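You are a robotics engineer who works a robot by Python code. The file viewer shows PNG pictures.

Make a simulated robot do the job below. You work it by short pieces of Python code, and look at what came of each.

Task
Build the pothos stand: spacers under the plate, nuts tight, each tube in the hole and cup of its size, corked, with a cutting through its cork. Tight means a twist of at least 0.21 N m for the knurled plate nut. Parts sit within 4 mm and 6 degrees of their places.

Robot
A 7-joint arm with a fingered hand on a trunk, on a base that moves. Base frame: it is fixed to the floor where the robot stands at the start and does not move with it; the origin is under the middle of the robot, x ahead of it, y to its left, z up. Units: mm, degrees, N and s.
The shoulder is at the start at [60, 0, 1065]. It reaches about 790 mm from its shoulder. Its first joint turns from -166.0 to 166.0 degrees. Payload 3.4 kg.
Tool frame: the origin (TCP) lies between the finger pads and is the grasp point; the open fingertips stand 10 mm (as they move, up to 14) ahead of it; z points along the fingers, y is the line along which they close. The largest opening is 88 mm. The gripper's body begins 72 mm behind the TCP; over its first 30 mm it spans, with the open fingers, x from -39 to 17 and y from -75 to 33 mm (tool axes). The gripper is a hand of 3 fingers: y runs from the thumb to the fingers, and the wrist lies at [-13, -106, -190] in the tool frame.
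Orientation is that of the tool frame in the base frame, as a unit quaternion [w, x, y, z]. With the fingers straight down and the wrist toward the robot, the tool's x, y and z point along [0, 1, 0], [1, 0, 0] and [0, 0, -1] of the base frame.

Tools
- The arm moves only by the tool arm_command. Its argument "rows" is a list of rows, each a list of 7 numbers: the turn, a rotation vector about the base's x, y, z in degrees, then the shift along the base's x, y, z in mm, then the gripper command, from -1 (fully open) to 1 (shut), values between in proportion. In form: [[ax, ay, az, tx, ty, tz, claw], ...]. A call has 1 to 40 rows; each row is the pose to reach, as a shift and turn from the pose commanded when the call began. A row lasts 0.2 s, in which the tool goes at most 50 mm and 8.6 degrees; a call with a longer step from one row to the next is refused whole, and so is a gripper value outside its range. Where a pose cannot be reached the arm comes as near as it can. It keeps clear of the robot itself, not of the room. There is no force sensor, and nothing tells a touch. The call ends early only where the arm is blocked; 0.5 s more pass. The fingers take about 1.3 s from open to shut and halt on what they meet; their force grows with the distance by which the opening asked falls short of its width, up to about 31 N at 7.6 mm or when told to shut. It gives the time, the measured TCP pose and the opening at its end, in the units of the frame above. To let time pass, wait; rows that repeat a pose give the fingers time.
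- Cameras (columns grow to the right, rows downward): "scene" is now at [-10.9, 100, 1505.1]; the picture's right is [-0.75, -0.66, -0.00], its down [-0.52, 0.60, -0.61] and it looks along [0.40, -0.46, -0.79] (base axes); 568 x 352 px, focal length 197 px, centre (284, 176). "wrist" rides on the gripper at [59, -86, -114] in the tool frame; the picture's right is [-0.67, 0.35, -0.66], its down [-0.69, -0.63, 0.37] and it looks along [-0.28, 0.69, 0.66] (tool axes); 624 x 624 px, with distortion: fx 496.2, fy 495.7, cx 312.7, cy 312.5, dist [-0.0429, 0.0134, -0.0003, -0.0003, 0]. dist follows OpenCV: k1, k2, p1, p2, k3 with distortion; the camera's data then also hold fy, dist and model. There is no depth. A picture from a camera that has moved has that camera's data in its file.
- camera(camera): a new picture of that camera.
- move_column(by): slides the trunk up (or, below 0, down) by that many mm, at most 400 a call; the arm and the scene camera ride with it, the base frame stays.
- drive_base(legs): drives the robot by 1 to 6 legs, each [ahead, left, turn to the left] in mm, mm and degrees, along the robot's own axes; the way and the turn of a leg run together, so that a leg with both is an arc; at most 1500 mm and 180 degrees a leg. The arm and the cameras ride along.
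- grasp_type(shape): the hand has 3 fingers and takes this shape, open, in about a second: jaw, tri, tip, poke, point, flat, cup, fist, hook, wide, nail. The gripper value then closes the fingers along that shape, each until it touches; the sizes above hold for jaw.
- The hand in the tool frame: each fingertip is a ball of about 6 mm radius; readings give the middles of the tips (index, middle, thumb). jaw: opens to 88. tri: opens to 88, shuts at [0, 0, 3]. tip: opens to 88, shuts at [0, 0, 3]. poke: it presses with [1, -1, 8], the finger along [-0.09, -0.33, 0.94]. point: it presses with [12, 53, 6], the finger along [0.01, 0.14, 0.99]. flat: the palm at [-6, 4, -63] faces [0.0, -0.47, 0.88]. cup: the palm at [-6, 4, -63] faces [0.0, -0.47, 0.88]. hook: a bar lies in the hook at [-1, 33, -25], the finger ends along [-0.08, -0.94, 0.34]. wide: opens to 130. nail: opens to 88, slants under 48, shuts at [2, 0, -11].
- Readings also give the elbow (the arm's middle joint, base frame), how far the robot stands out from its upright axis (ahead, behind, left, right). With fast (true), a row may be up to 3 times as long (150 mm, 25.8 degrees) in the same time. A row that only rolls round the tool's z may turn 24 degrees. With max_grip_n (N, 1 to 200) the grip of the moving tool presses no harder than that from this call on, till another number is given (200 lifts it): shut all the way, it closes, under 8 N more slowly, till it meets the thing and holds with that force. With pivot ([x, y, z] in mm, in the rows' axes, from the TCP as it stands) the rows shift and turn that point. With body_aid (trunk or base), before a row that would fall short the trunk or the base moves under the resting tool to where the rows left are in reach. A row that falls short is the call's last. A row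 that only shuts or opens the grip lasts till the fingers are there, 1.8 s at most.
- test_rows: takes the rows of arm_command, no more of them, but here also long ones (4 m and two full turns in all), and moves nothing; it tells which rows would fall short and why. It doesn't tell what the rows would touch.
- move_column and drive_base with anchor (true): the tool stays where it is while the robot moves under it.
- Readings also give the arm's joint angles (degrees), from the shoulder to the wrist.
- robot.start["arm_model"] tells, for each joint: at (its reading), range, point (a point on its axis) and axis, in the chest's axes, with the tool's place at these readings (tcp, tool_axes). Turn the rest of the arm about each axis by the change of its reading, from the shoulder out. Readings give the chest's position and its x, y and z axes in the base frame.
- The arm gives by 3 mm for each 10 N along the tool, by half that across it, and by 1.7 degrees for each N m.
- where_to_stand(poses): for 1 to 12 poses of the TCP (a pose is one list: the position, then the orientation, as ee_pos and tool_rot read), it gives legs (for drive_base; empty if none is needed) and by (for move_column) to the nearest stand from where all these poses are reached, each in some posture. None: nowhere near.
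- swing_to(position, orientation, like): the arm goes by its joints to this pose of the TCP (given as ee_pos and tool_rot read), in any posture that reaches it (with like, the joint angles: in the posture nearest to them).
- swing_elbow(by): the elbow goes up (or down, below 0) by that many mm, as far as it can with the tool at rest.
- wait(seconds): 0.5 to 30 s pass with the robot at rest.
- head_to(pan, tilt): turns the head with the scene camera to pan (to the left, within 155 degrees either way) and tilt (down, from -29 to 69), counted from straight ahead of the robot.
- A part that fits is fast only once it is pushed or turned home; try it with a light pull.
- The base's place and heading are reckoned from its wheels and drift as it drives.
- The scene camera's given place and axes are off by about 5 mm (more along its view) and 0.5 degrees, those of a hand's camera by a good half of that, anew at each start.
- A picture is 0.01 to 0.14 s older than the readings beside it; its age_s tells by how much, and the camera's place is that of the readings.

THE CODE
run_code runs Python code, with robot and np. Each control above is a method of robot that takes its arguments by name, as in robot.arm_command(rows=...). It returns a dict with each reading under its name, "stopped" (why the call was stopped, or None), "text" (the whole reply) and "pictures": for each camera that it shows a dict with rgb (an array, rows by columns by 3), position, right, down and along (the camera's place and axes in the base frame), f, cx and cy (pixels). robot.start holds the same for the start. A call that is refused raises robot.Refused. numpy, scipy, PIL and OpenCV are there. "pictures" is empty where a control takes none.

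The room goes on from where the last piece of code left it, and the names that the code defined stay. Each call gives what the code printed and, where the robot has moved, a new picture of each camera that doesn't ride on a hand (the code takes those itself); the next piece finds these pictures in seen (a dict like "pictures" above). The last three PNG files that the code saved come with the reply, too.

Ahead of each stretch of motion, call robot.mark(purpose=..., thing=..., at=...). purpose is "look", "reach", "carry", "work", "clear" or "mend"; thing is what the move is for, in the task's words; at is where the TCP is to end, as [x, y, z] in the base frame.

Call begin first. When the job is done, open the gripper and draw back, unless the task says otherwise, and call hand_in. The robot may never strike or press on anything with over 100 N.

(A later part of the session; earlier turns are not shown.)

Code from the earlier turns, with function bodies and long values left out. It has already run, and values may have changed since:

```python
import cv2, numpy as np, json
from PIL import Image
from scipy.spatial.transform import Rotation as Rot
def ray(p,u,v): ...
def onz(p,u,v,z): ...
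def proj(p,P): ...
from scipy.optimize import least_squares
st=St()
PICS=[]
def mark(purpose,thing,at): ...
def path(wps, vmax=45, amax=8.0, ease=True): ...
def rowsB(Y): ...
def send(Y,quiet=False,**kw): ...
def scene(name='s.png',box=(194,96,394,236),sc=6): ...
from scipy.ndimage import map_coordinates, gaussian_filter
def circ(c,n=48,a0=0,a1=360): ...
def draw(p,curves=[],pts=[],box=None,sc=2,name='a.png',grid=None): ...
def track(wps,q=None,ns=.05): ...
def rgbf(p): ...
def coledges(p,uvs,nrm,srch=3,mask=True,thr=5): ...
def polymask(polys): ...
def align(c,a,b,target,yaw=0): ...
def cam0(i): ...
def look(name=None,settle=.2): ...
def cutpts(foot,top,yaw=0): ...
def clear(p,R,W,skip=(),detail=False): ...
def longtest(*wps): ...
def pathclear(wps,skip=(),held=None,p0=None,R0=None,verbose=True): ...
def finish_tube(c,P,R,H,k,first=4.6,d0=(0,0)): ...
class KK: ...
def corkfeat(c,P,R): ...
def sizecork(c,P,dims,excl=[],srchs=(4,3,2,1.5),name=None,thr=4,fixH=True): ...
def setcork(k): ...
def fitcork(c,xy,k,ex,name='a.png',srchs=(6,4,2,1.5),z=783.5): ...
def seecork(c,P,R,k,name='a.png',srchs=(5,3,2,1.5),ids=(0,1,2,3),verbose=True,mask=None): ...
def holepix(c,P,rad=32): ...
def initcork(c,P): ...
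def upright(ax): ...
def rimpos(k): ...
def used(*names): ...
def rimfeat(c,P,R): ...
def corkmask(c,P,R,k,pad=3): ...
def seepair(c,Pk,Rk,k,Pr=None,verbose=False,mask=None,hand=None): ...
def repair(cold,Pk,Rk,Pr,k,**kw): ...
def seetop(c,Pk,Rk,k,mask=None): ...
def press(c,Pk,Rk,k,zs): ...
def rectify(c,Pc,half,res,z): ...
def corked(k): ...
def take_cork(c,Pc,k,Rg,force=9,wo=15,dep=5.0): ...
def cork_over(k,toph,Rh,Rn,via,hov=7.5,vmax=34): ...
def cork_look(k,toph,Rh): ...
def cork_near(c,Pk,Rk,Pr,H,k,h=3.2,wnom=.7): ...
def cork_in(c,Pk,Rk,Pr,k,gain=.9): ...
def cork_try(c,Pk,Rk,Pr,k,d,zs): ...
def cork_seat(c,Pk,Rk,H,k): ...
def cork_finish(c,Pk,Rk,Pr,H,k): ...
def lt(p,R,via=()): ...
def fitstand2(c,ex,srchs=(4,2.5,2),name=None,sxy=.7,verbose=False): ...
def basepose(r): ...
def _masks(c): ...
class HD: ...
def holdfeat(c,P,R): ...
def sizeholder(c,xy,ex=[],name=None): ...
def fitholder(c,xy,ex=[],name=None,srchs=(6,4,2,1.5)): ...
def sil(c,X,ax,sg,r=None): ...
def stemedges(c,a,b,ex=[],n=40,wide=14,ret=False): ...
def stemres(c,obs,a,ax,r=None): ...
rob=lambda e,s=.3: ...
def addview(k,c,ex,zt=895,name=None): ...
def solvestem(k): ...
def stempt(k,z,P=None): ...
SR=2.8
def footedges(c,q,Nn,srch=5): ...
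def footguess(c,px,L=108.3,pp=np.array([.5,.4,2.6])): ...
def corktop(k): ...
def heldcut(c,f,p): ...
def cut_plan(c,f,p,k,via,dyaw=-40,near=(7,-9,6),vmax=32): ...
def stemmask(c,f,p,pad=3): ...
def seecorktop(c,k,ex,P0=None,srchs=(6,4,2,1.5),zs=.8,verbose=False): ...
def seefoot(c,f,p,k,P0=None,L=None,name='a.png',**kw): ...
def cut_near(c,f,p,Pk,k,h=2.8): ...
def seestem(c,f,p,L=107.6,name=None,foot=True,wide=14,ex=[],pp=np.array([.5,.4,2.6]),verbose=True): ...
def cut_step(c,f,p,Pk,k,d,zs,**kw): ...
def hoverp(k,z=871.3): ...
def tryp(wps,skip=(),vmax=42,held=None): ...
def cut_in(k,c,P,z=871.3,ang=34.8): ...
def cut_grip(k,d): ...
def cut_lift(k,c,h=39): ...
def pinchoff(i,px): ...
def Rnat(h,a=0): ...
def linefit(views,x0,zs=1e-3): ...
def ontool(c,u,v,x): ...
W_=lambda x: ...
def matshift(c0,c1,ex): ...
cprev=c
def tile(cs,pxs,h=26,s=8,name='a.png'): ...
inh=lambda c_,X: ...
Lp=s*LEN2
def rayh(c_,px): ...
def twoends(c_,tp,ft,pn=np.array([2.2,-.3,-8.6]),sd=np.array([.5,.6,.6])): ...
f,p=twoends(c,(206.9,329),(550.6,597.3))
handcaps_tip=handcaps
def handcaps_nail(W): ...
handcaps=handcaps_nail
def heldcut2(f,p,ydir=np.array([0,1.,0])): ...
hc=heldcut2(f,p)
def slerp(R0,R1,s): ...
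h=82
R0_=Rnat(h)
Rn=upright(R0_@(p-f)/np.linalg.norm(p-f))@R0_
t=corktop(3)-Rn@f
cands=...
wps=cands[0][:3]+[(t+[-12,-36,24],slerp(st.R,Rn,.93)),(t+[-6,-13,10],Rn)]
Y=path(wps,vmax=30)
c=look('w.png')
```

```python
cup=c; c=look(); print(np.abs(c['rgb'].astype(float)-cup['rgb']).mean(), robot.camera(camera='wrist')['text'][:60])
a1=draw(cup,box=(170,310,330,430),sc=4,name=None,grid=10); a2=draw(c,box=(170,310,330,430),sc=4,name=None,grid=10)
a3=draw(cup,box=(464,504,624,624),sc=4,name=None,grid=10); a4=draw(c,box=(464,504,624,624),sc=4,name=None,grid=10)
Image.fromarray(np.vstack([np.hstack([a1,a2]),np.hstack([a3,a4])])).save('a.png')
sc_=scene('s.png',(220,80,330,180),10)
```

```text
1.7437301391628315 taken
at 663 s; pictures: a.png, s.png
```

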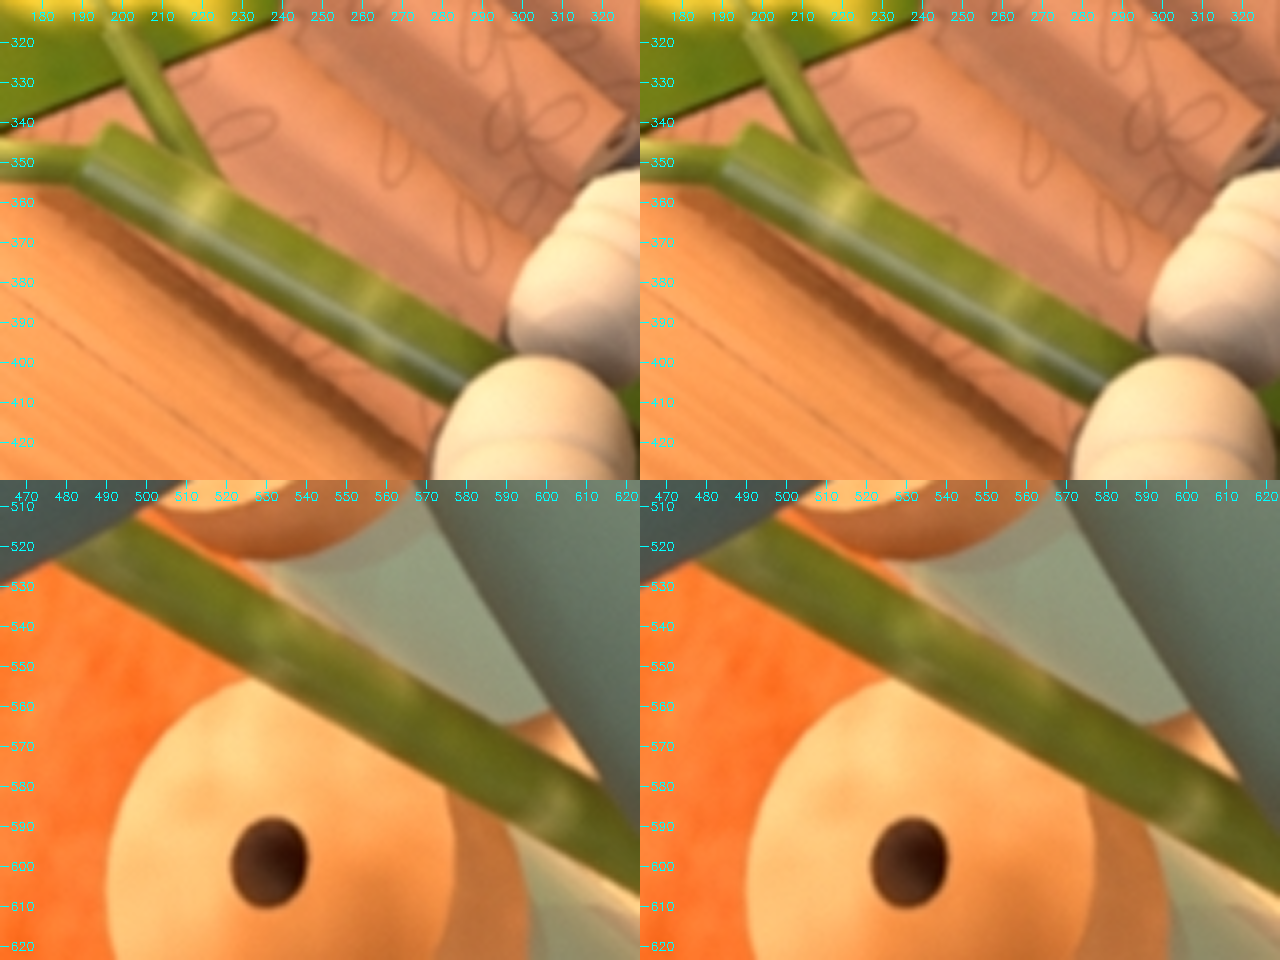

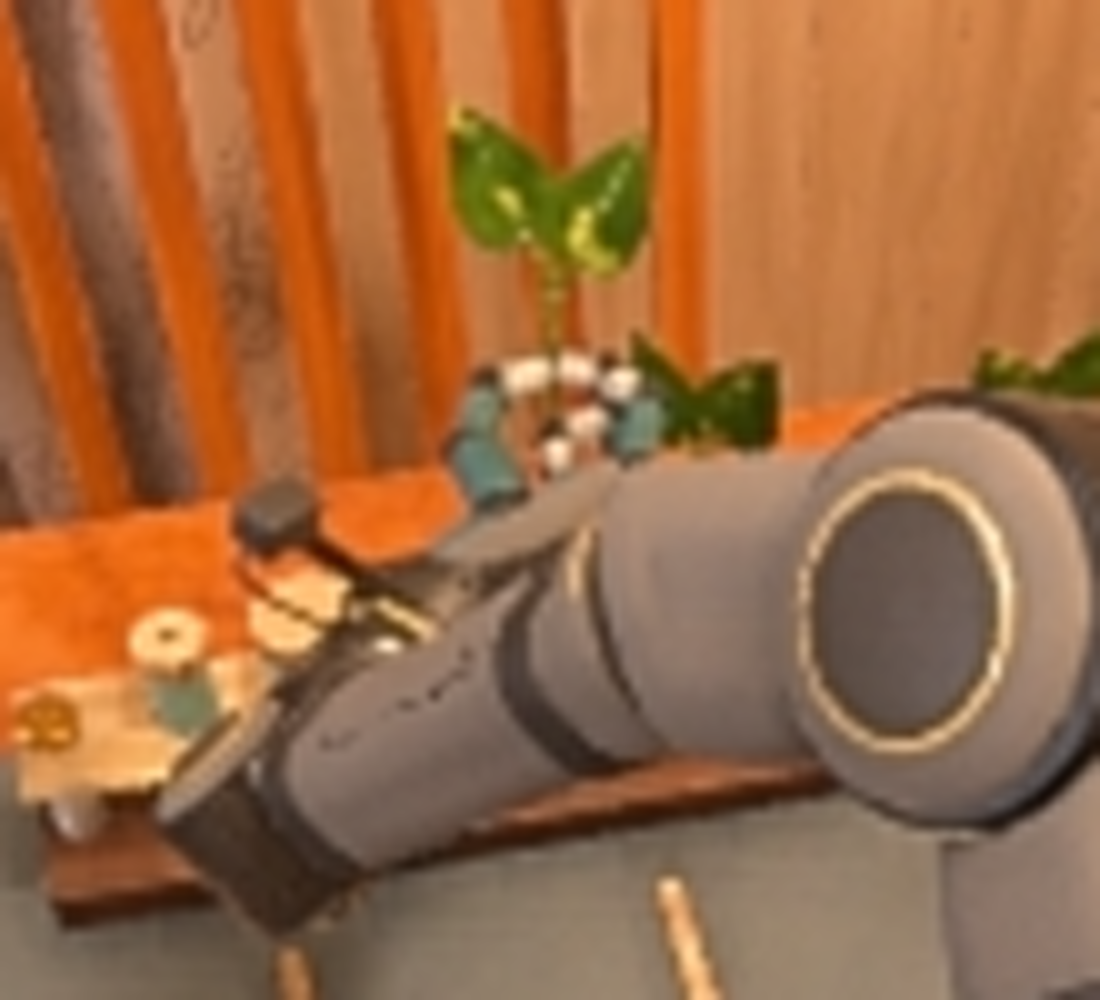

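```python
N_=onz(cprev,500.3,596.3,766.1); F_=onz(cprev,518.3,612.7,766.1); T_=onz(cprev,213.6,324.5,766.1); NOD=(N_-F_)@(T_-F_)/np.linalg.norm(T_-F_); LEN2=146.5; Lp=110.8; print(NOD)
HANDNH=[np.array([(254,490),(262,455),(277,440),(277,412),(290,399),(296,396),(297,382),(320,345),(370,290),(460,215),(624,240),(624,580),(548,478),(478,522),(430,552),(400,572),(360,570),(335,540),(290,525)])]
def nodepx(c_,A,ax):
    # the pale node near the foot, along the stem's middle
    ss=np.arange(-5,5.01,.1)+NOD; X=A+ss[:,None]*ax; I=rgbf(PICS[c_['i']]); v=0
    q=proj(c_,X); t_=q[-1]-q[0]; t_/=np.linalg.norm(t_); n_=np.array([-t_[1],t_[0]])
    for k in (-2,-1,0,1,2): v=v+map_coordinates(I[...,0],[(q+k*n_)[:,1],(q+k*n_)[:,0]],order=1,mode='nearest')
    from scipy.ndimage import gaussian_filter1d as gf
    v=gf(v,4)-gf(v,20); j=v[10:-10].argmax()+10; return q[j],ss[j],v[j]/5
qn,sn,vn=nodepx(cprev,F_,(T_-F_)/np.linalg.norm(T_-F_)); print('node on mat',qn,sn,vn); NOD=sn
def toppx(c_,Tt,ax):
    # upper end of the stem: sideways of the stalk, edge along the axis
    o=c_['position']; e=np.cross(ax,Tt-o); e/=np.linalg.norm(e); ss=np.arange(-3,3.01,.05); I=rgbf(PICS[c_['i']]); best=None
    for sg in (-1,1):
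        q=proj(c_,Tt+ss[:,None]*ax+sg*2.0*e); pr=np.stack([map_coordinates(I[...,j],[q[:,1],q[:,0]],order=1) for j in range(3)],1); S_=np.linalg.norm(pr[10:]-pr[:-10],axis=1); j=S_.argmax()
        if best is None or q[0,1]<best[2]: best=(ss[j+5],S_[j],q[0,1])
    return proj(c_,Tt+best[0]*ax)[0],best[0],best[1]
print('top on mat',toppx(cprev,T_,(T_-F_)/np.linalg.norm(T_-F_)))
TOFF=toppx(cprev,T_,(T_-F_)/np.linalg.norm(T_-F_))[1]; LEN2=np.linalg.norm(T_-F_)+TOFF
PN=np.array([2.2,-.9,-8.2])
def seenail(c_,f,p,name=None,wide=8,sd=np.array([.6,.6,.6])):
    W=lambda x:c_['t']+c_['Rt']@x; A=W(f); ax=c_['Rt']@(p-f)/np.linalg.norm(p-f)
    for it in range(3):
        obs=stemedges(c_,A+ax*2,A+ax*133,HANDNH,n=130,wide=wide if it==0 else 1); qn,sn,vn=nodepx(c_,A,ax); qt,s2,v2=toppx(c_,A+ax*LEN2,ax)
        def un(x):
            a=x[:3]; d=np.r_[1,x[3:5]]; d/=np.linalg.norm(d); return W(a),c_['Rt']@d,a,d
        def res(x):
            A_,ax_,a,d=un(x); tt=qn-qt; tt/=np.linalg.norm(tt)
            return np.r_[rob(stemres(c_,obs,A_,ax_,x[5]))*.3,(proj(c_,A_+ax_*NOD)[0]-qn)@tt/.6,(proj(c_,A_+ax_*LEN2)[0]-qt)@tt/.5,(a+d*Lp-PN)/sd,(x[5]-2.76)/.1]
        d0=c_['Rt'].T@ax; so=least_squares(res,np.r_[inh(c_,A),d0[1:]/d0[0],2.76],method='lm'); A,ax,a,d=un(so.x)
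    print('pic',c_['i'],'foot',a.round(2),'pinch',(a+d*Lp).round(2),'r',so.x[5].round(2),'px',proj(c_,A)[0].round(1),'tilt',np.degrees(ax[:2]).round(2),'node',qn.round(1),round(vn),'top',qt.round(1),'res',so.fun[-6:].round(1),[len(o[1]) for o in obs])
    if name: draw(c_,[np.array([A+ax*NOD,A+ax*LEN2,A])],[o[2] for o in obs],box=(170,310,624,624),sc=3,name=name)
    return a,a+d*Lp
f,p=twoends(c,(193,347.5),(628,598)); f,p=seenail(c,f,p,'a.png')
Pk,Rk=seecorktop(c,3,HANDNH+[stemmask(c,f,p)],verbose=True); print(Pk-corktop(3),c['t']+c['Rt']@f-Pk)
a_=c['t']+c['Rt']@f; b_=c['t']+c['Rt']@p
for yw in (0,8,15):
    tp,tR=align(c,a_,b_,Pk+[0,0,3],yw); print(yw,tp.round(1),longtest((tp,tR),(tp+[0,0,-45],tR),(tp+[0,0,-85],tR))[:250],[(dz,clear(tp+[0,0,-dz],tR,18,(),True)) for dz in (0,50,75,85)]); print(track([(tp,tR),(tp+[0,0,-85],tR)]).round(0)[[0,2,-1]])
```

```text
11.602987670660998
node on mat [500.18742119 595.68277479] 11.70298767066098 20.906478522090264
top on mat (array([213.73960266, 324.63337631]), np.float64(-0.05000000000001048), np.float64(55.048776773521325))
foot [-101.41   -0.68  -47.7 ] pinch [ 1.94 -1.62 -7.79] res [-0.  -0.5 -2.2  1.3] sd [0.83 0.48] angles [  0.5 -20.6]
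pic 248 foot [-95.91  -5.35 -52.58] pinch [ 5.12 -2.34 -7.2 ] r 2.75 px [639.1 605.3] tilt [ 5.37 17.06] node [603.1 584.8] 17 top [182.9 342.7] res [-0.2  1.4  4.9 -2.4  1.7 -0.1] [58, 60]
P [166.79 761.76 896.17] yaw -0.0 tilt [-0.1 -0.1] sd [0.3 0.3 0.4 0.3 0.3 0.6] [(0, 18, 0.07), (1, 16, 0.06), (2, 5, 0.04)]
[ 1.09864881 -0.83122965  0.47306152] [-17.72637338 -44.64274989  16.89173395]
0 [ 168.9  770.8 1009.6] every row is in reach [(0, (20.1, 'pl4', 'mprox')), (50, (18.2, 'pl4', 'mprox')), (75, (6.6, 'k1', 'tbase')), (85, (0.9, 'k3', 'mtip'))]
[[   2.   56.   34.   96.   48. -101.   54.    0.]
 [  -4.   64.   24.   86.   43. -106.   64.    0.]
 [ -11.   79.   16.   73.   46. -105.   71.    0.]]
8 [ 167.7  771.2 1009.6] every row is in reach [(0, (16.1, 'pl4', 'mprox')), (50, (14.2, 'pl4', 'mprox')), (75, (10.4, 'k3', 'mtip')), (85, (0.9, 'k3', 'mtip'))]
[[   3.   55.   34.   98.   47. -100.   55.    0.]
 [  -1.   61.   24.   93.   37. -103.   68.    0.]
 [  -8.   77.   16.   80.   38. -104.   75.    0.]]
15 [ 166.6  771.4 1009.6] every row is in reach [(0, (12.8, 'pl4', 'mprox')), (50, (10.9, 'pl4', 'mprox')), (75, (8.3, 'k4', 'mprox')), (85, (0.9, 'k3', 'mtip'))]
[[   3.   54.   34.   99.   47.  -99.   55.    0.]
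 [   1.   57.   26.   99.   36.  -99.   67.    0.]
 [  -5.   75.   16.   86.   31. -102.   79.    0.]]
at 663 s; pictures: scene, a.png
```

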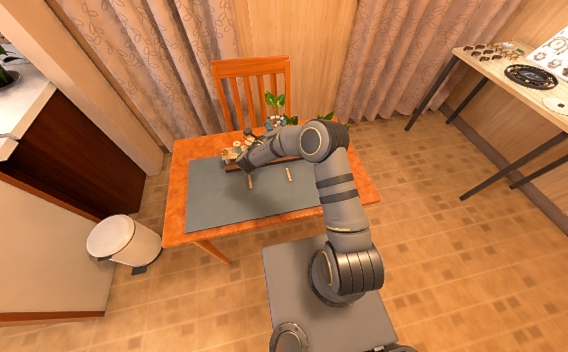

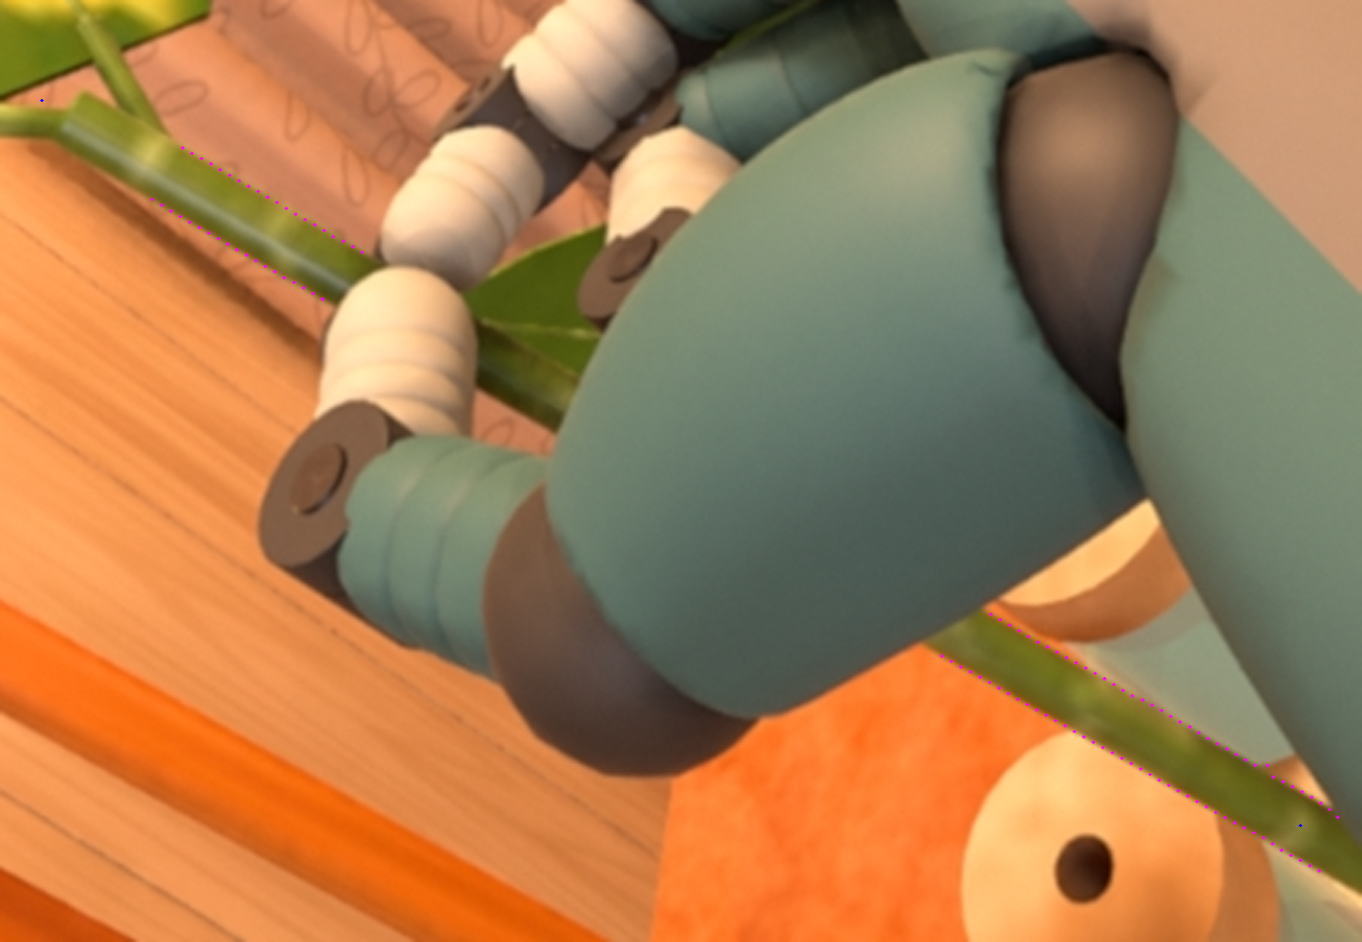

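```python
def toppx(c_,Tt,ax):
    o=c_['position']; e=np.cross(ax,Tt-o); e/=np.linalg.norm(e); ss=np.arange(-3,3.01,.05); I=rgbf(PICS[c_['i']])
    if proj(c_,Tt+e)[0,1]>proj(c_,Tt-e)[0,1]: e=-e
    w=Tt-o; w=w-ax*(w@ax); w/=np.linalg.norm(w); G=0
    for k in (1.7,2.0,2.3):
        q=proj(c_,Tt+ss[:,None]*ax+k*e-np.sqrt(2.76**2-k*k)*w); pr=np.stack([map_coordinates(I[...,j],[q[:,1],q[:,0]],order=1) for j in range(3)],1); G=G+pr[:,1]-.72*pr[:,0]-.45*pr[:,2]
    S_=G[:-10]-G[10:]; j=S_.argmax(); return proj(c_,Tt+ss[j+5]*ax)[0],ss[j+5],S_[j]/3
axm=(T_-F_)/np.linalg.norm(T_-F_); print('top on mat',toppx(cprev,T_,axm)); LEN2=np.linalg.norm(T_-F_)+toppx(cprev,T_,axm)[1]; print(LEN2)
PN=np.array([2.2,-1.2,-8.0])
f,p=twoends(c,(193,347.5),(637,603)); f,p=seenail(c,f,p,'a.png')
for pn in ([2.2,-.3,-8.6],[2.2,-2,-7.5],[1.5,-1.2,-7.5]):
    sv=PN; PN=np.array(pn); seenail(c,f,p); PN=sv
seenail(c,f,p,sd=np.array([5,5,5.]))
print([ontool(c,*q,2.3) for q in ((302.5,424),(316,386))])
```

```text
top on mat (array([211.50246201, 322.4958523 ]), np.float64(0.7499999999999867), np.float64(14.657431483199815))
147.4049340038348
foot [-101.04   -2.26  -50.18] pinch [ 1.34 -1.55 -7.95] res [-0.2 -1.7 -2.1  1.1] sd [0.84 0.51] angles [ -0.4 -21.8]
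pic 248 foot [-100.95   -2.64  -50.21] pinch [ 1.36 -1.71 -7.68] r 2.8 px [637.1 604.2] tilt [ 4.1  15.68] node [603.2 584.8] 16 top [192.3 348.2] res [ 0.1 -0.3 -1.4 -0.8  0.5  0.4] [57, 59]
pic 248 foot [-100.99   -2.59  -50.14] pinch [ 1.35 -1.71 -7.69] r 2.81 px [636.9 604.1] tilt [ 4.07 15.63] node [603.  584.7] 16 top [192.3 348.2] res [ 0.1 -0.2 -1.4 -2.3  1.5  0.5] [57, 59]
pic 248 foot [-100.96   -2.61  -50.16] pinch [ 1.37 -1.72 -7.68] r 2.81 px [636.9 604.1] tilt [ 4.08 15.65] node [603.  584.7] 16 top [192.3 348.2] res [ 0.1 -0.4 -1.4  0.5 -0.3  0.5] [56, 59]
pic 248 foot [-100.9    -2.65  -50.21] pinch [ 1.25 -1.45 -7.3 ] r 2.81 px [637.  604.1] tilt [ 4.27 15.86] node [603.  584.7] 16 top [192.4 348.3] res [ 0.1 -0.1 -0.4 -0.4  0.3  0.5] [56, 59]
pic 248 foot [-100.64   -2.87  -50.45] pinch [ 1.16 -1.09 -6.76] r 2.81 px [637.6 604.5] tilt [ 4.61 16.24] node [603.3 584.9] 17 top [192.5 348.3] res [ 0.  -0.  -0.2  0.   0.2  0.5] [56, 60]
[array([  2.3,  -6.8, -10.3]), array([ 2.3,  8.1, -8. ])]
at 663 s; pictures: a.png
```

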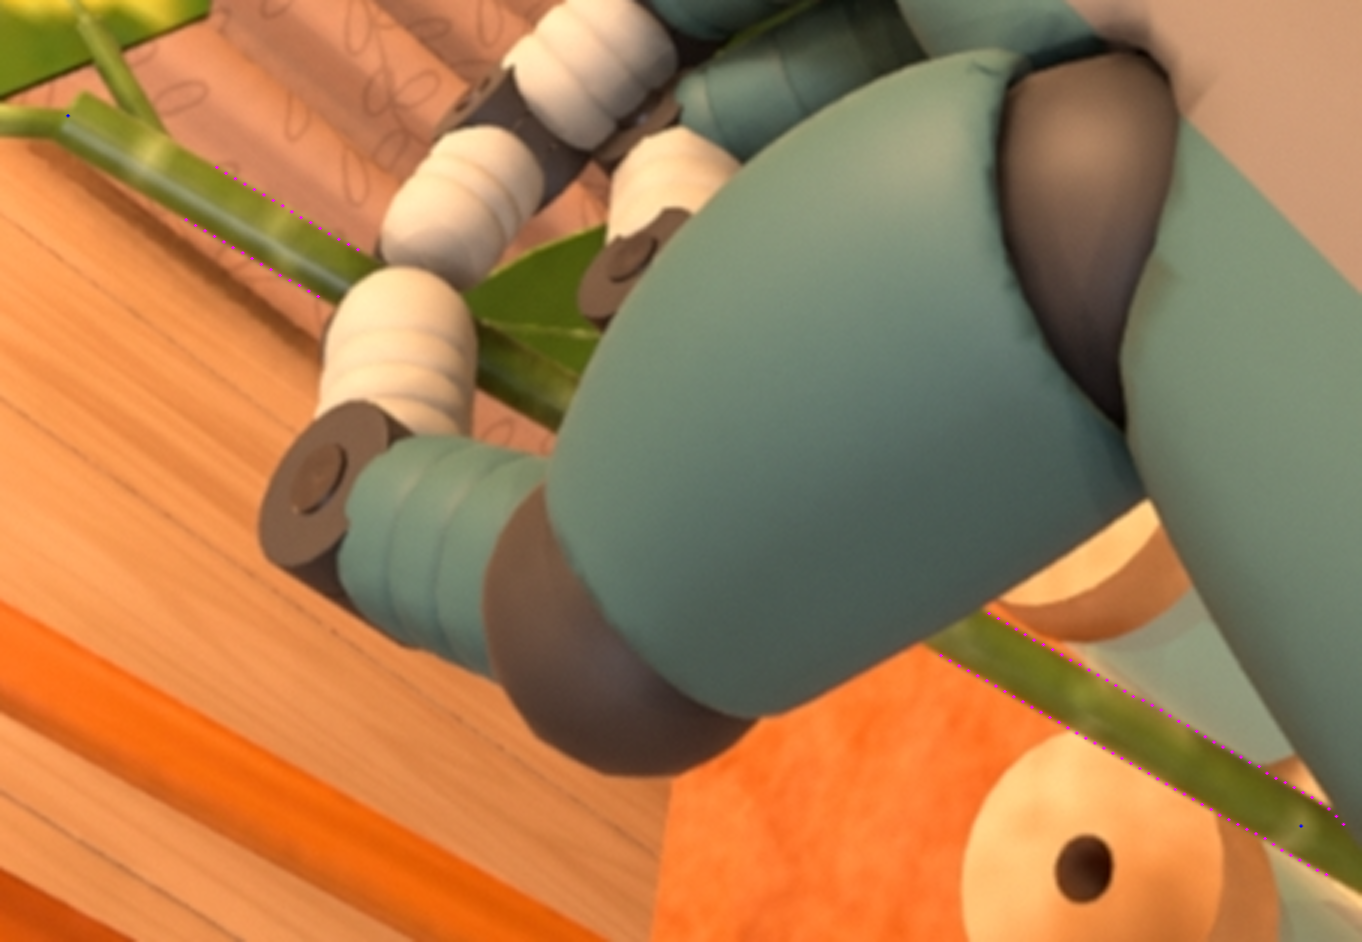

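```python
Pk,Rk=seecorktop(c,3,HANDNH+[stemmask(c,f,p)],verbose=True)
a_=c['t']+c['Rt']@f; b_=c['t']+c['Rt']@p
tp,tR=align(c,a_,b_,Pk+[0,0,4.2],5); d=tp-st.p; rv=np.degrees(Rot.from_matrix(tR@st.R.T).as_rotvec()); print(d,rv)
mark('mend','fallen cutting into the cork',tp)
Y=np.array([[*(rv*w),d[0]*w,d[1]*w,d[2]*wz+up,1.] for w,wz,up in ((.15,0,1),(.45,0,2),(.75,.3,2),(.93,.7,1),(1,1,0))]); print(robot.test_rows(rows=rowsB(Y))['text'][:30])
send(Y); c=look('w.png')
def seefootn(c,f,p,Pk):
    f,p=seenail(c,f,p,wide=6); ex=HANDNH+[stemmask(c,f,p)]
    Pk,Rk=seecorktop(c,3,ex,Pk,verbose=True,zs=.4); a=c['t']+c['Rt']@f
    print('foot-hole',(a-Pk).round(2),'hand dev',(c['t']-st.p).round(2)); KK.ids=(0,1); X,_,i_=corkfeat(c,Pk,Rk)
    draw(c,[Pk+X[i_>=0]@Rk.T,circ([*a,SR],16)],box=(494,494,624,624),sc=8,name='a.png'); return f,p,Pk
f,p,Pk=seefootn(c,f,p,Pk)
```

```text
P [166.79 761.76 896.17] yaw -0.0 tilt [-0.1 -0.1] sd [0.3 0.3 0.4 0.3 0.3 0.6] [(0, 18, 0.07), (1, 16, 0.06), (2, 5, 0.04)]
[ 6.14491254 11.84447879 -1.08556189] [16.06409749 -3.46202813  4.96569129]
every row is in reach
fingerti
t 664.6 p [ 169.3  770.4 1013.4] dp [ 1.9  0.3 -0.8] dR [-0.26 -0.31  0.38] w 0.9 q [   1.   62.   29.   92.   36. -105.   64.] stop None
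pic 249 foot [-100.81   -1.67  -50.89] pinch [ 1.27 -1.7  -7.82] r 2.79 px [639.1 600.5] tilt [-0.58  0.34] node [605.1 581.6] 16 top [192.1 349.4] res [ 0.  -0.3 -1.6 -0.8  0.3  0.3] [55, 58]
P [166.  761.8 896.2] yaw -0.0 tilt [-0. -0.] sd [2.1 0.8 0.4 0.4 0.4 0.6] [(0, 2, 0.0)]
foot-hole [ 1.7  -0.15  4.81] hand dev [ 1.2  -0.15 -0.56]
at 665 s; pictures: scene, w.png, a.png
```

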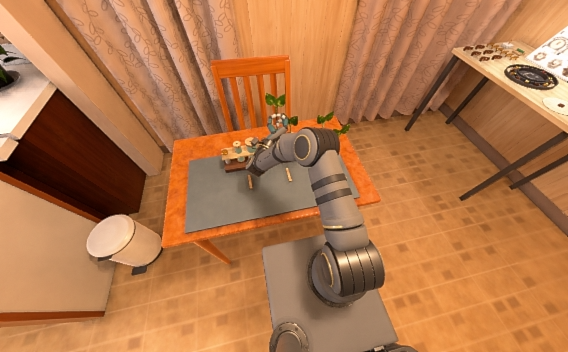

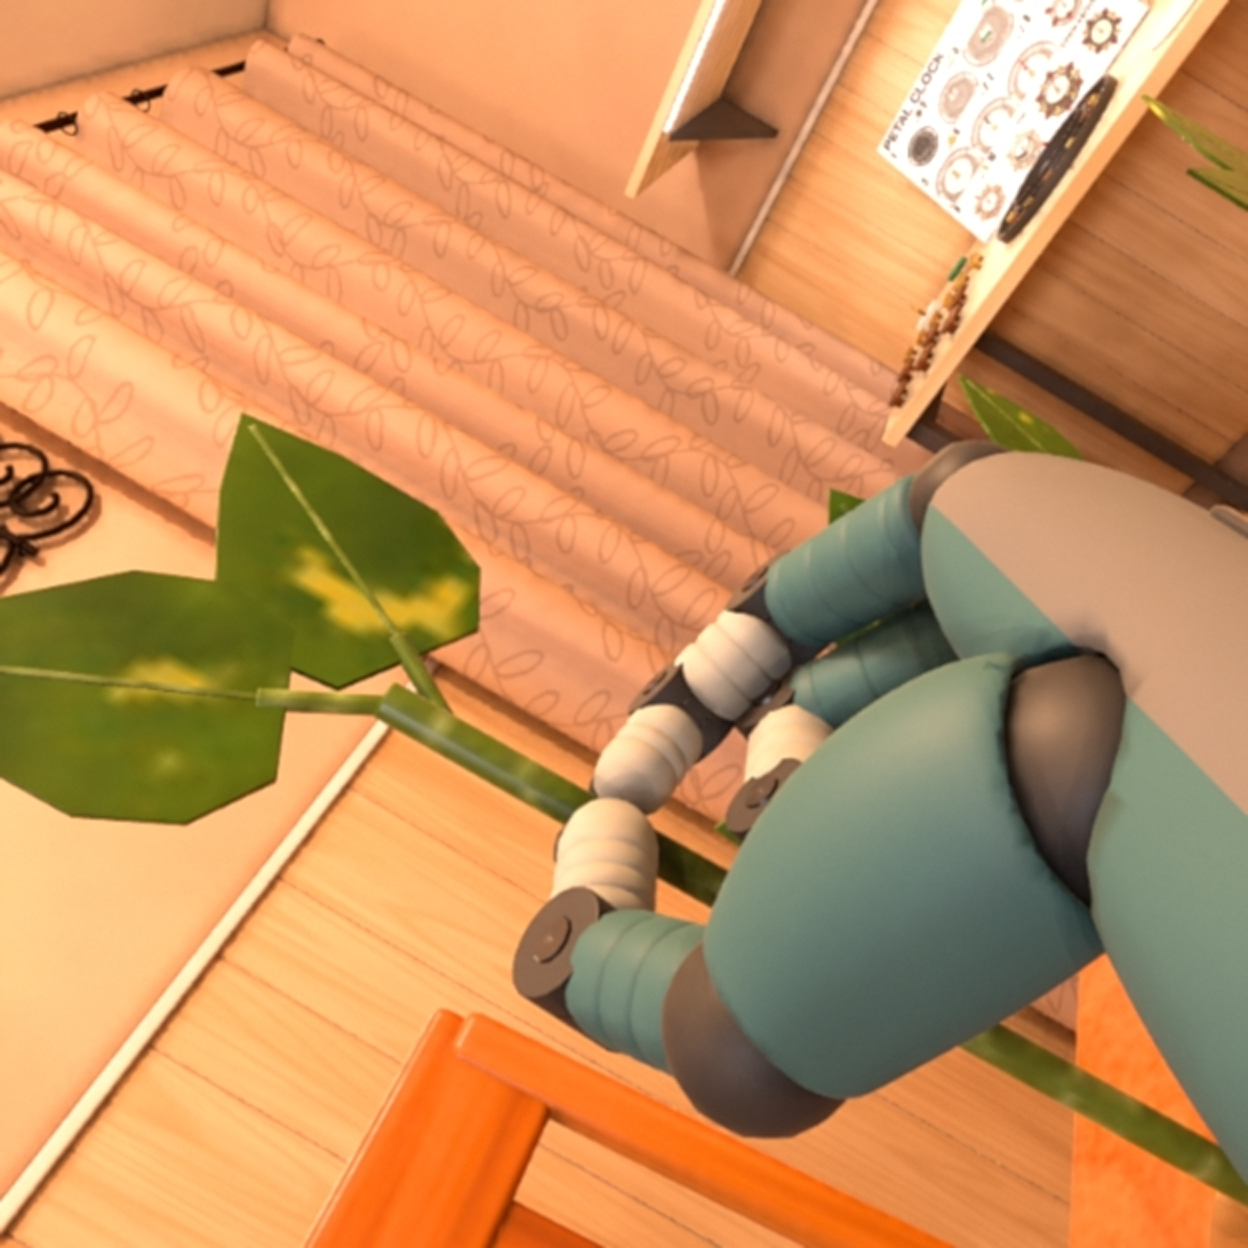

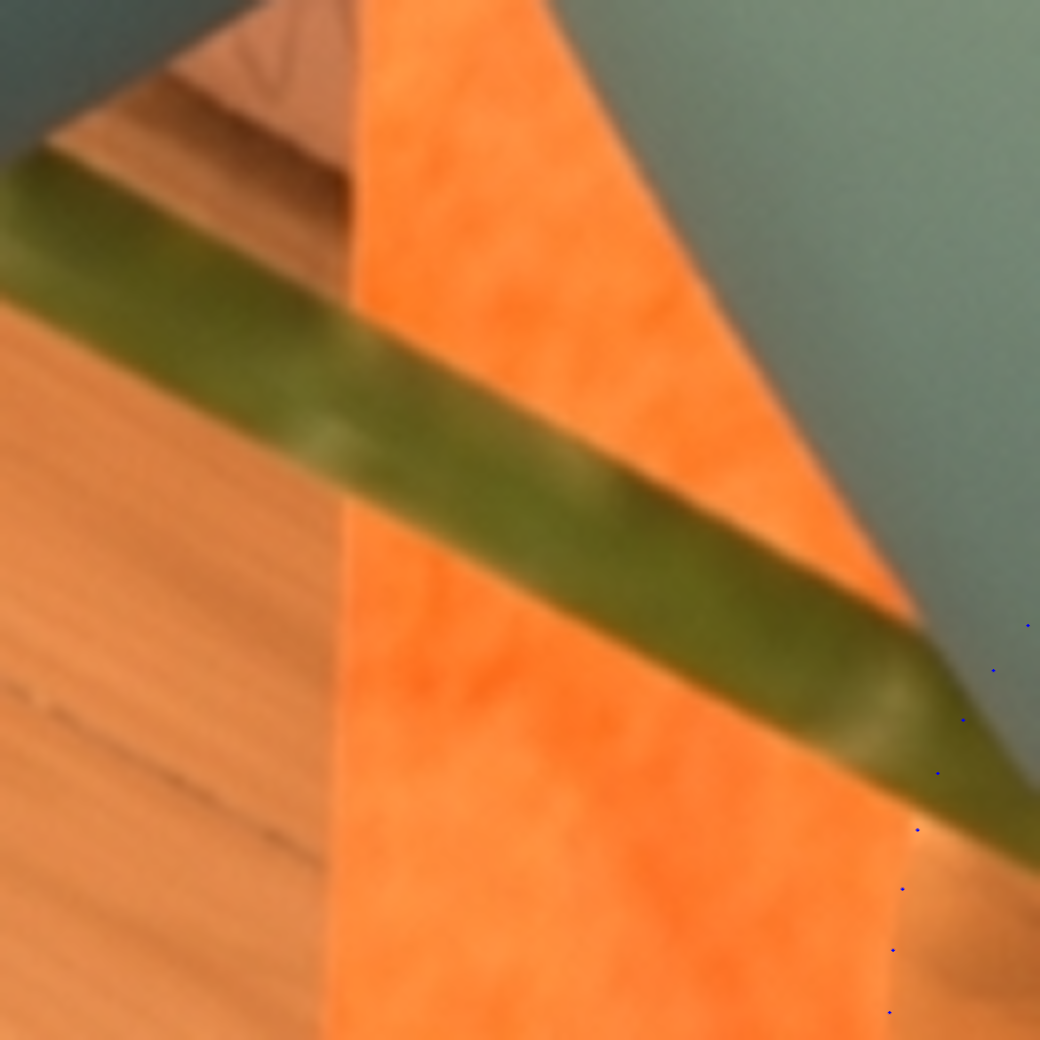

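```python
c248=cam0(248); P248=np.array([166.79,761.76,896.17])
def bgmatch(c0,c1,ex):
    M=(polymask(ex)==0).astype(np.uint8)*255; M[190:430,:260]=0; M[300:440,180:320]=0; M[500:,460:]=0
    sift=cv2.SIFT_create(contrastThreshold=.01); out=[]
    k0,d0=sift.detectAndCompute(cv2.cvtColor(c0['rgb'],cv2.COLOR_RGB2GRAY),M); k1,d1=sift.detectAndCompute(cv2.cvtColor(c1['rgb'],cv2.COLOR_RGB2GRAY),M)
    for m,n in cv2.BFMatcher().knnMatch(d0,d1,k=2):
        if m.distance<.75*n.distance: out.append((*k0[m.queryIdx].pt,*k1[m.trainIdx].pt))
    return np.array(out)-.25
Mt=bgmatch(c248,c,HANDNH); print(len(Mt), c['position']-c248['position'])
D0=np.array([ray(c248,*m[:2])[1] for m in Mt]); D1=np.array([ray(c,*m[2:])[1] for m in Mt]); D0/=np.linalg.norm(D0,axis=1)[:,None]; D1/=np.linalg.norm(D1,axis=1)[:,None]
tb=c['position']-c248['position']; Nn=np.cross(D0,tb); Nn/=np.linalg.norm(Nn,axis=1)[:,None]
so=least_squares(lambda x:np.r_[(Rot.from_rotvec(np.radians(x)).apply(D1)*Nn).sum(1)*496/.4,x/.4],np.zeros(3),loss='cauchy'); print('rot corr',so.x,np.sqrt(np.diag(np.linalg.inv(so.jac.T@so.jac))),np.median(np.abs(so.fun))*.4)
```

```text
504 [ 14.07168033  -4.0597911  -37.75284691]
rot corr [-0.08314166 -0.15010668  0.1460835 ] [0.02653136 0.07210599 0.01609224] 0.22199688597295042
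at 665 s; pictures: none, as the robot has not moved
```

```python
def rotcam(c_,rv,dt=np.zeros(3)):
    Q=Rot.from_rotvec(np.radians(rv)).as_matrix(); o=dict(c_)
    for k in ('right','down','along'): o[k]=Q@c_[k]
    o['Rt']=Q@c_['Rt']; o['position']=c_['t']+Q@(c_['position']-c_['t'])+dt; o['t']=c_['t']+dt; return o
def bgfix(c1,c0=None):
    c0=c248 if c0 is None else c0
    Mt=bgmatch(c0,c1,HANDNH); D0=np.array([ray(c0,*m[:2])[1] for m in Mt]); D1=np.array([ray(c1,*m[2:])[1] for m in Mt])
    tb=c1['position']-c0['position']; Nn=np.cross(D0,tb); Nn/=np.linalg.norm(Nn,axis=1)[:,None]
    so=least_squares(lambda x:np.r_[(Rot.from_rotvec(np.radians(x)).apply(D1)*Nn).sum(1)*496/.4,x/.4],np.zeros(3),loss='cauchy'); print('rot corr',so.x.round(2),len(Mt)); return rotcam(c1,so.x)
def rowedges(c_,rows,xs,w=4):
    I=rgbf(PICS[c_['i']]); out=[]
    for y,x in zip(rows,xs):
        t=np.arange(x-w,x+w,.1); v=map_coordinates(I[...,2]-.0*I[...,1],[np.full(len(t),y),t],order=1,mode='nearest'); from scipy.ndimage import gaussian_filter1d as gf
        g=np.abs(gf(v,8,order=1,mode='nearest')); j=g.argmax(); out.append((t[j],y,g[j]*10))
    return np.array(out)
setcork(3); print([ (k,v) for k,v in vars(KK).items() if np.isscalar(v)])
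cf=bgfix(c)
# outline in 248
th=np.radians(np.arange(0,360,1.)); rr=19.0
X,_,i_=corkfeat(c248,P248,np.eye(3)); rr=np.median(np.linalg.norm(X[i_==0][:,:2],axis=1)); print('r',rr)
Xc=P248+rr*np.c_[np.cos(th),np.sin(th),0*th]; q=proj(c248,Xc); qc=proj(c248,P248)[0]; nn=np.gradient(q,axis=0)[:,::-1]*[1,-1]; nn/=np.linalg.norm(nn,axis=1)[:,None]
E,ok,bb=coledges(c248,q,nn,2.5,mask=False,thr=5); Wp=np.array([onz(c248,*e,P248[2]) for e in E])-P248; rad=np.linalg.norm(Wp[:,:2],axis=1)
q1=proj(cf,Xc); vis=(q1[:,0]<620)&(q1[:,1]>597)&(q1[:,1]<623); print('visible angles',np.degrees(th[vis]).round(0)); print('r248',rad[vis].round(2),ok[vis])
rows=np.arange(600,624); xs=np.interp(rows,np.sort(q1[vis,1]),q1[vis,0][np.argsort(q1[vis,1])]); Er=rowedges(c,rows,xs); W1=np.array([onz(cf,*e[:2],P248[2]) for e in Er])-P248
print(np.c_[Er,np.degrees(np.arctan2(W1[:,1],W1[:,0])),np.linalg.norm(W1[:,:2],axis=1)].round(2))
print('foot-hole',cf['t']+cf['Rt']@f-P248, 'view dir',(P248-cf['position'])/np.linalg.norm(P248-cf['position']))
im=c['rgb'][570:624,570:624].astype(float); ch=[(im[...,j]-im[...,j].min())/np.ptp(im[...,j])*255 for j in (1,2)]; Image.fromarray(np.hstack([cv2.resize(x.astype(np.uint8),None,fx=12,fy=12,interpolation=cv2.INTER_CUBIC) for x in ch])).save('a.png')
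```

```text
[('__module__', 'builtins'), ('__firstlineno__', 1), ('rh', 17.95), ('th', 11.0), ('rp', 13.899999999999999), ('lp', 9.3), ('ro', 3.85)]
rot corr [-0.08 -0.15  0.15] 504
r 17.95
visible angles [63. 64. 65. 66. 67. 68. 69. 70. 71. 72. 73. 74. 75. 76. 77. 78. 79. 80.
 81. 82. 83. 84. 85. 86. 87. 88.]
r248 [18.03 18.03 18.02 17.98 17.97 17.96 17.97 17.96 17.99 18.01 18.   18.02
 18.   17.98 17.97 17.98 17.99 18.   17.98 17.97 17.96 17.96 17.96 17.96
 17.96 17.97] [ True  True  True  True  True  True  True  True  True  True  True  True
  True  True  True  True  True  True  True  True  True  True  True  True
  True  True]
[[606.71 600.     3.6   65.55  17.95]
 [606.66 601.     2.76  66.51  17.87]
 [606.43 602.     2.17  67.53  17.87]
 [603.22 603.     2.21  69.13  19.1 ]
 [603.21 604.     2.7   70.04  19.02]
 [603.02 605.     2.91  70.98  19.02]
 [603.84 606.     2.99  71.79  18.61]
 [603.78 607.     3.01  72.74  18.57]
 [603.63 608.     2.71  73.69  18.57]
 [603.59 609.     2.09  74.64  18.53]
 [602.36 610.     1.77  75.65  18.98]
 [602.05 611.     1.92  76.59  19.06]
 [601.95 612.     2.44  77.51  19.06]
 [602.06 613.     2.84  78.43  18.98]
 [601.79 614.     2.91  79.35  19.06]
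 [601.42 615.     3.29  80.26  19.18]
 [601.47 616.     3.5   81.17  19.14]
 [601.63 617.     3.45  82.1   19.05]
 [601.71 618.     3.43  83.02  19.01]
 [601.49 619.     3.37  83.91  19.09]
 [601.59 620.     3.46  84.83  19.05]
 [601.61 621.     3.48  85.74  19.04]
 [601.83 622.     3.43  86.68  18.96]
 [601.96 623.     3.56  87.62  18.92]]
foot-hole [ 1.22160931 -0.28392126  4.84744492] view dir [ 0.43672881  0.59307672 -0.67640812]
at 665 s; pictures: a.png
```

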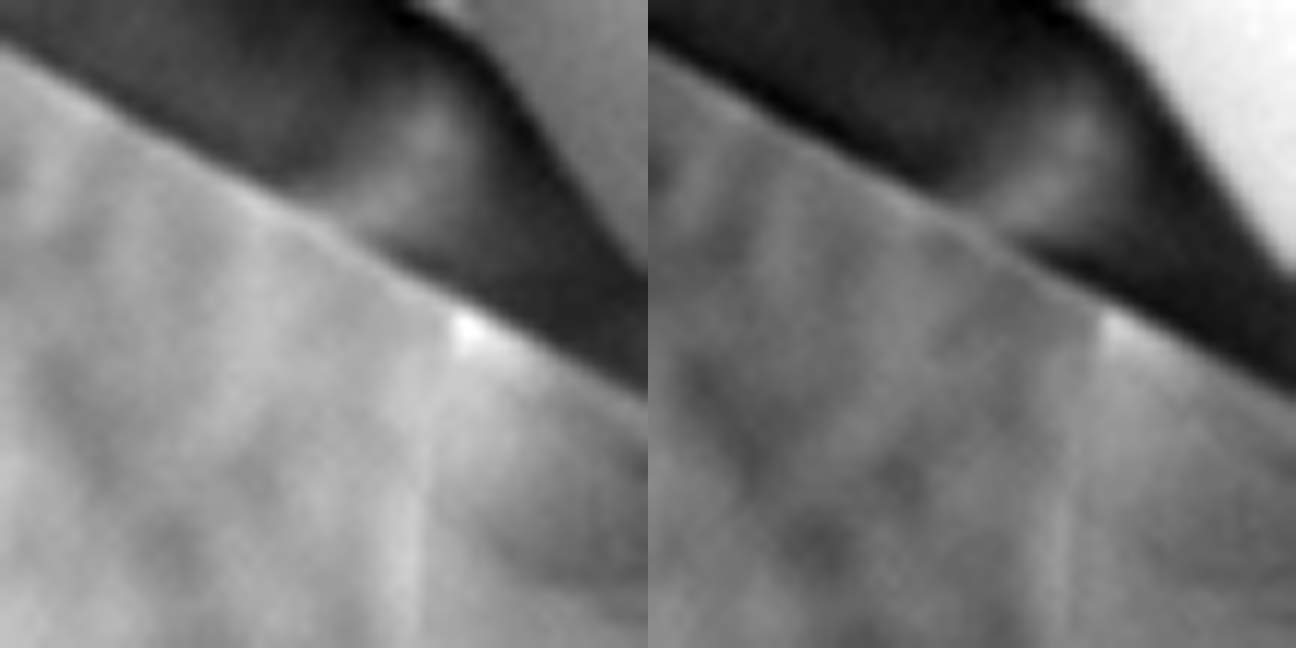

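```python
print(st.p,st.g,st.r['text'][:40])
def nstep(d,zs,f,p):
    send(np.array([[0,0,0,*d,z,1.] for z in zs])); c_=look(); cf_=bgfix(c_); f,p=seenail(cf_,f,p,wide=4); a=cf_['t']+cf_['Rt']@f
    print('foot-hole',(a-P248).round(2),'hand dev',(cf_['t']-st.p).round(2))
    draw(cf_,[Xc[::6]],box=(544,544,624,624),sc=12,name='a.png'); return cf_,f,p,a-P248
c,f,p,e=nstep((-1.0,.25),(-.8,-2.8),f,p)
```

```text
[ 167.4080699   770.06462357 1014.20586781] 1.0 clock: 664.6
ee_pos: [646.3, -452.1, 101
t 665.3 p [ 167.4  771.  1010.4] dp [ 1.   0.7 -1. ] dR [-0.36 -0.33  0.39] w 0.9 q [   1.   63.   29.   91.   35. -105.   64.] stop None
rot corr [ 0.03 -0.21  0.15] 501
pic 250 foot [-100.81   -1.61  -50.83] pinch [ 1.3  -1.71 -7.82] r 2.8 px [638.9 600.3] tilt [-0.89  0.4 ] node [604.9 581.4] 12 top [192.  349.4] res [ 0.  -0.3 -1.5 -0.8  0.3  0.4] [54, 58]
foot-hole [0.58 0.43 1.93] hand dev [ 1.26  0.27 -0.7 ]
at 665 s; pictures: scene, a.png
```

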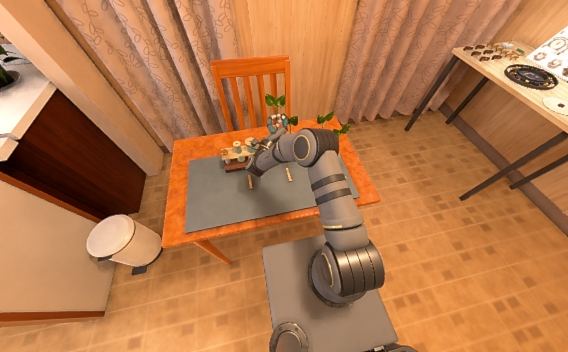

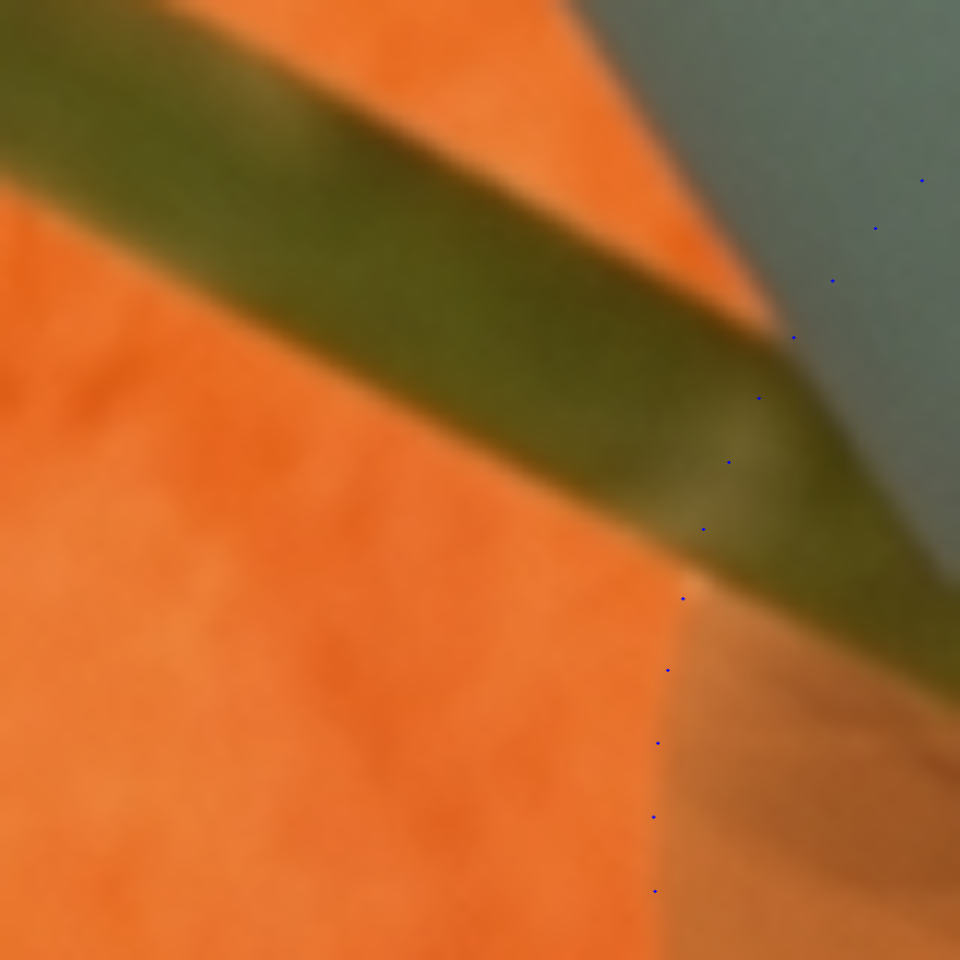

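```python
c,f,p,e=nstep((-.5,-.4),(-1.0,-2.6,-4.2),f,p)
```

```text
t 666.2 p [ 167.5  771.2 1007.2] dp [ 1.6  1.3 -0. ] dR [-0.11 -0.25  0.23] w 0.9 q [   0.   64.   28.   91.   35. -105.   64.] stop None
rot corr [-0.09 -0.02  0.08] 467
pic 251 foot [-100.82   -1.59  -50.85] pinch [ 1.28 -1.71 -7.82] r 2.79 px [638.9 600.3] tilt [-0.72  0.42] node [605.  581.4] 12 top [192.  349.4] res [ 0.  -0.3 -1.5 -0.8  0.3  0.3] [55, 58]
foot-hole [-0.3   0.29 -1.46] hand dev [1.2  0.58 0.11]
at 666 s; pictures: scene, a.png
```

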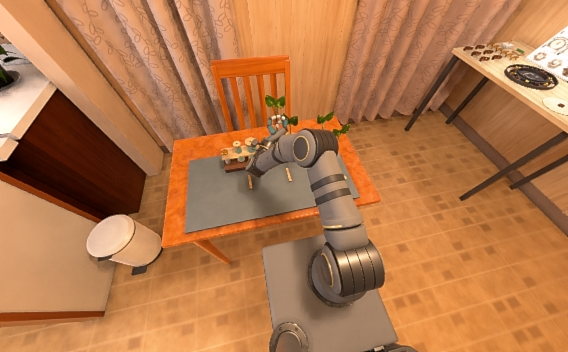

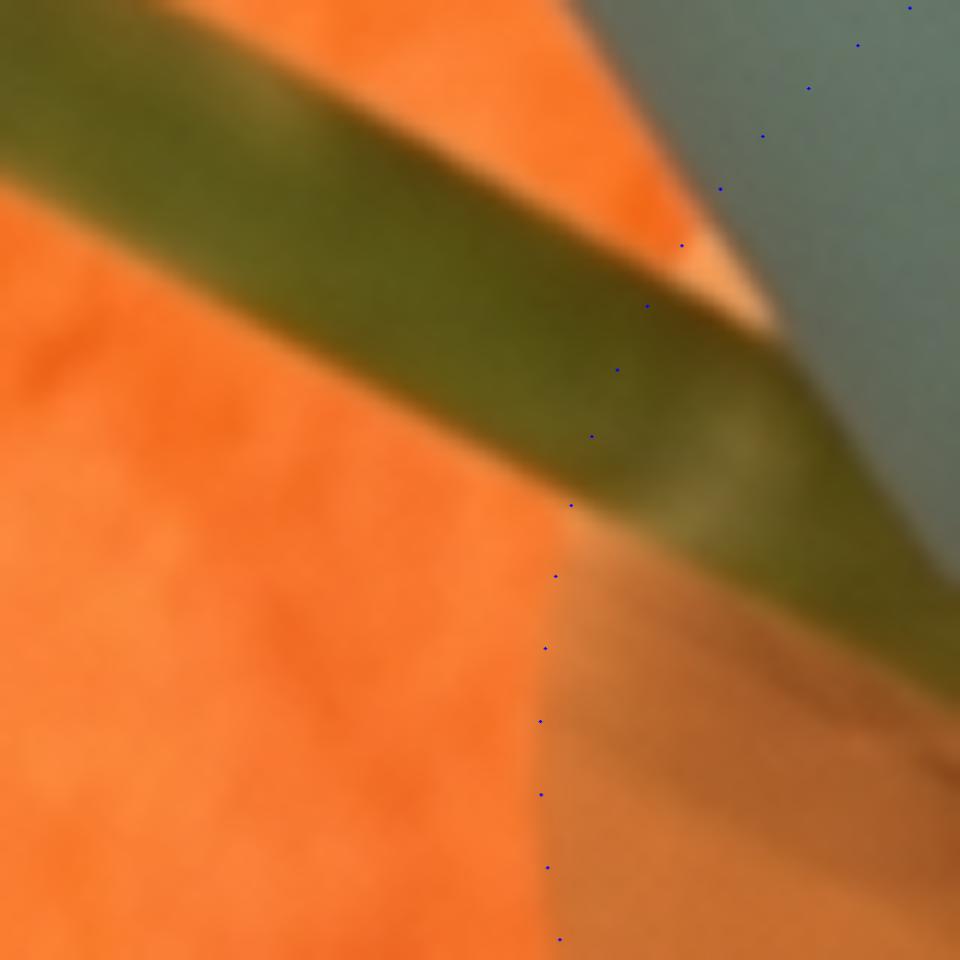

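```python
c,f,p,e=nstep((0,-.1),(-2.2,-5),f,p)
```

```text
t 666.9 p [ 167.6  770.6 1001.9] dp [ 1.7  0.8 -0.3] dR [-0.11 -0.25  0.23] w 0.9 q [   0.   64.   28.   90.   35. -106.   65.] stop None
rot corr [-0.01 -0.25  0.15] 453
pic 252 foot [-100.78   -1.61  -50.88] pinch [ 1.31 -1.72 -7.82] r 2.79 px [639.  600.3] tilt [-0.95  0.35] node [605.  581.4] 12 top [191.9 349.4] res [ 0.  -0.3 -1.5 -0.9  0.3  0.3] [55, 57]
foot-hole [ 0.86  0.26 -6.21] hand dev [1.93 0.52 0.35]
at 667 s; pictures: scene, a.png
```

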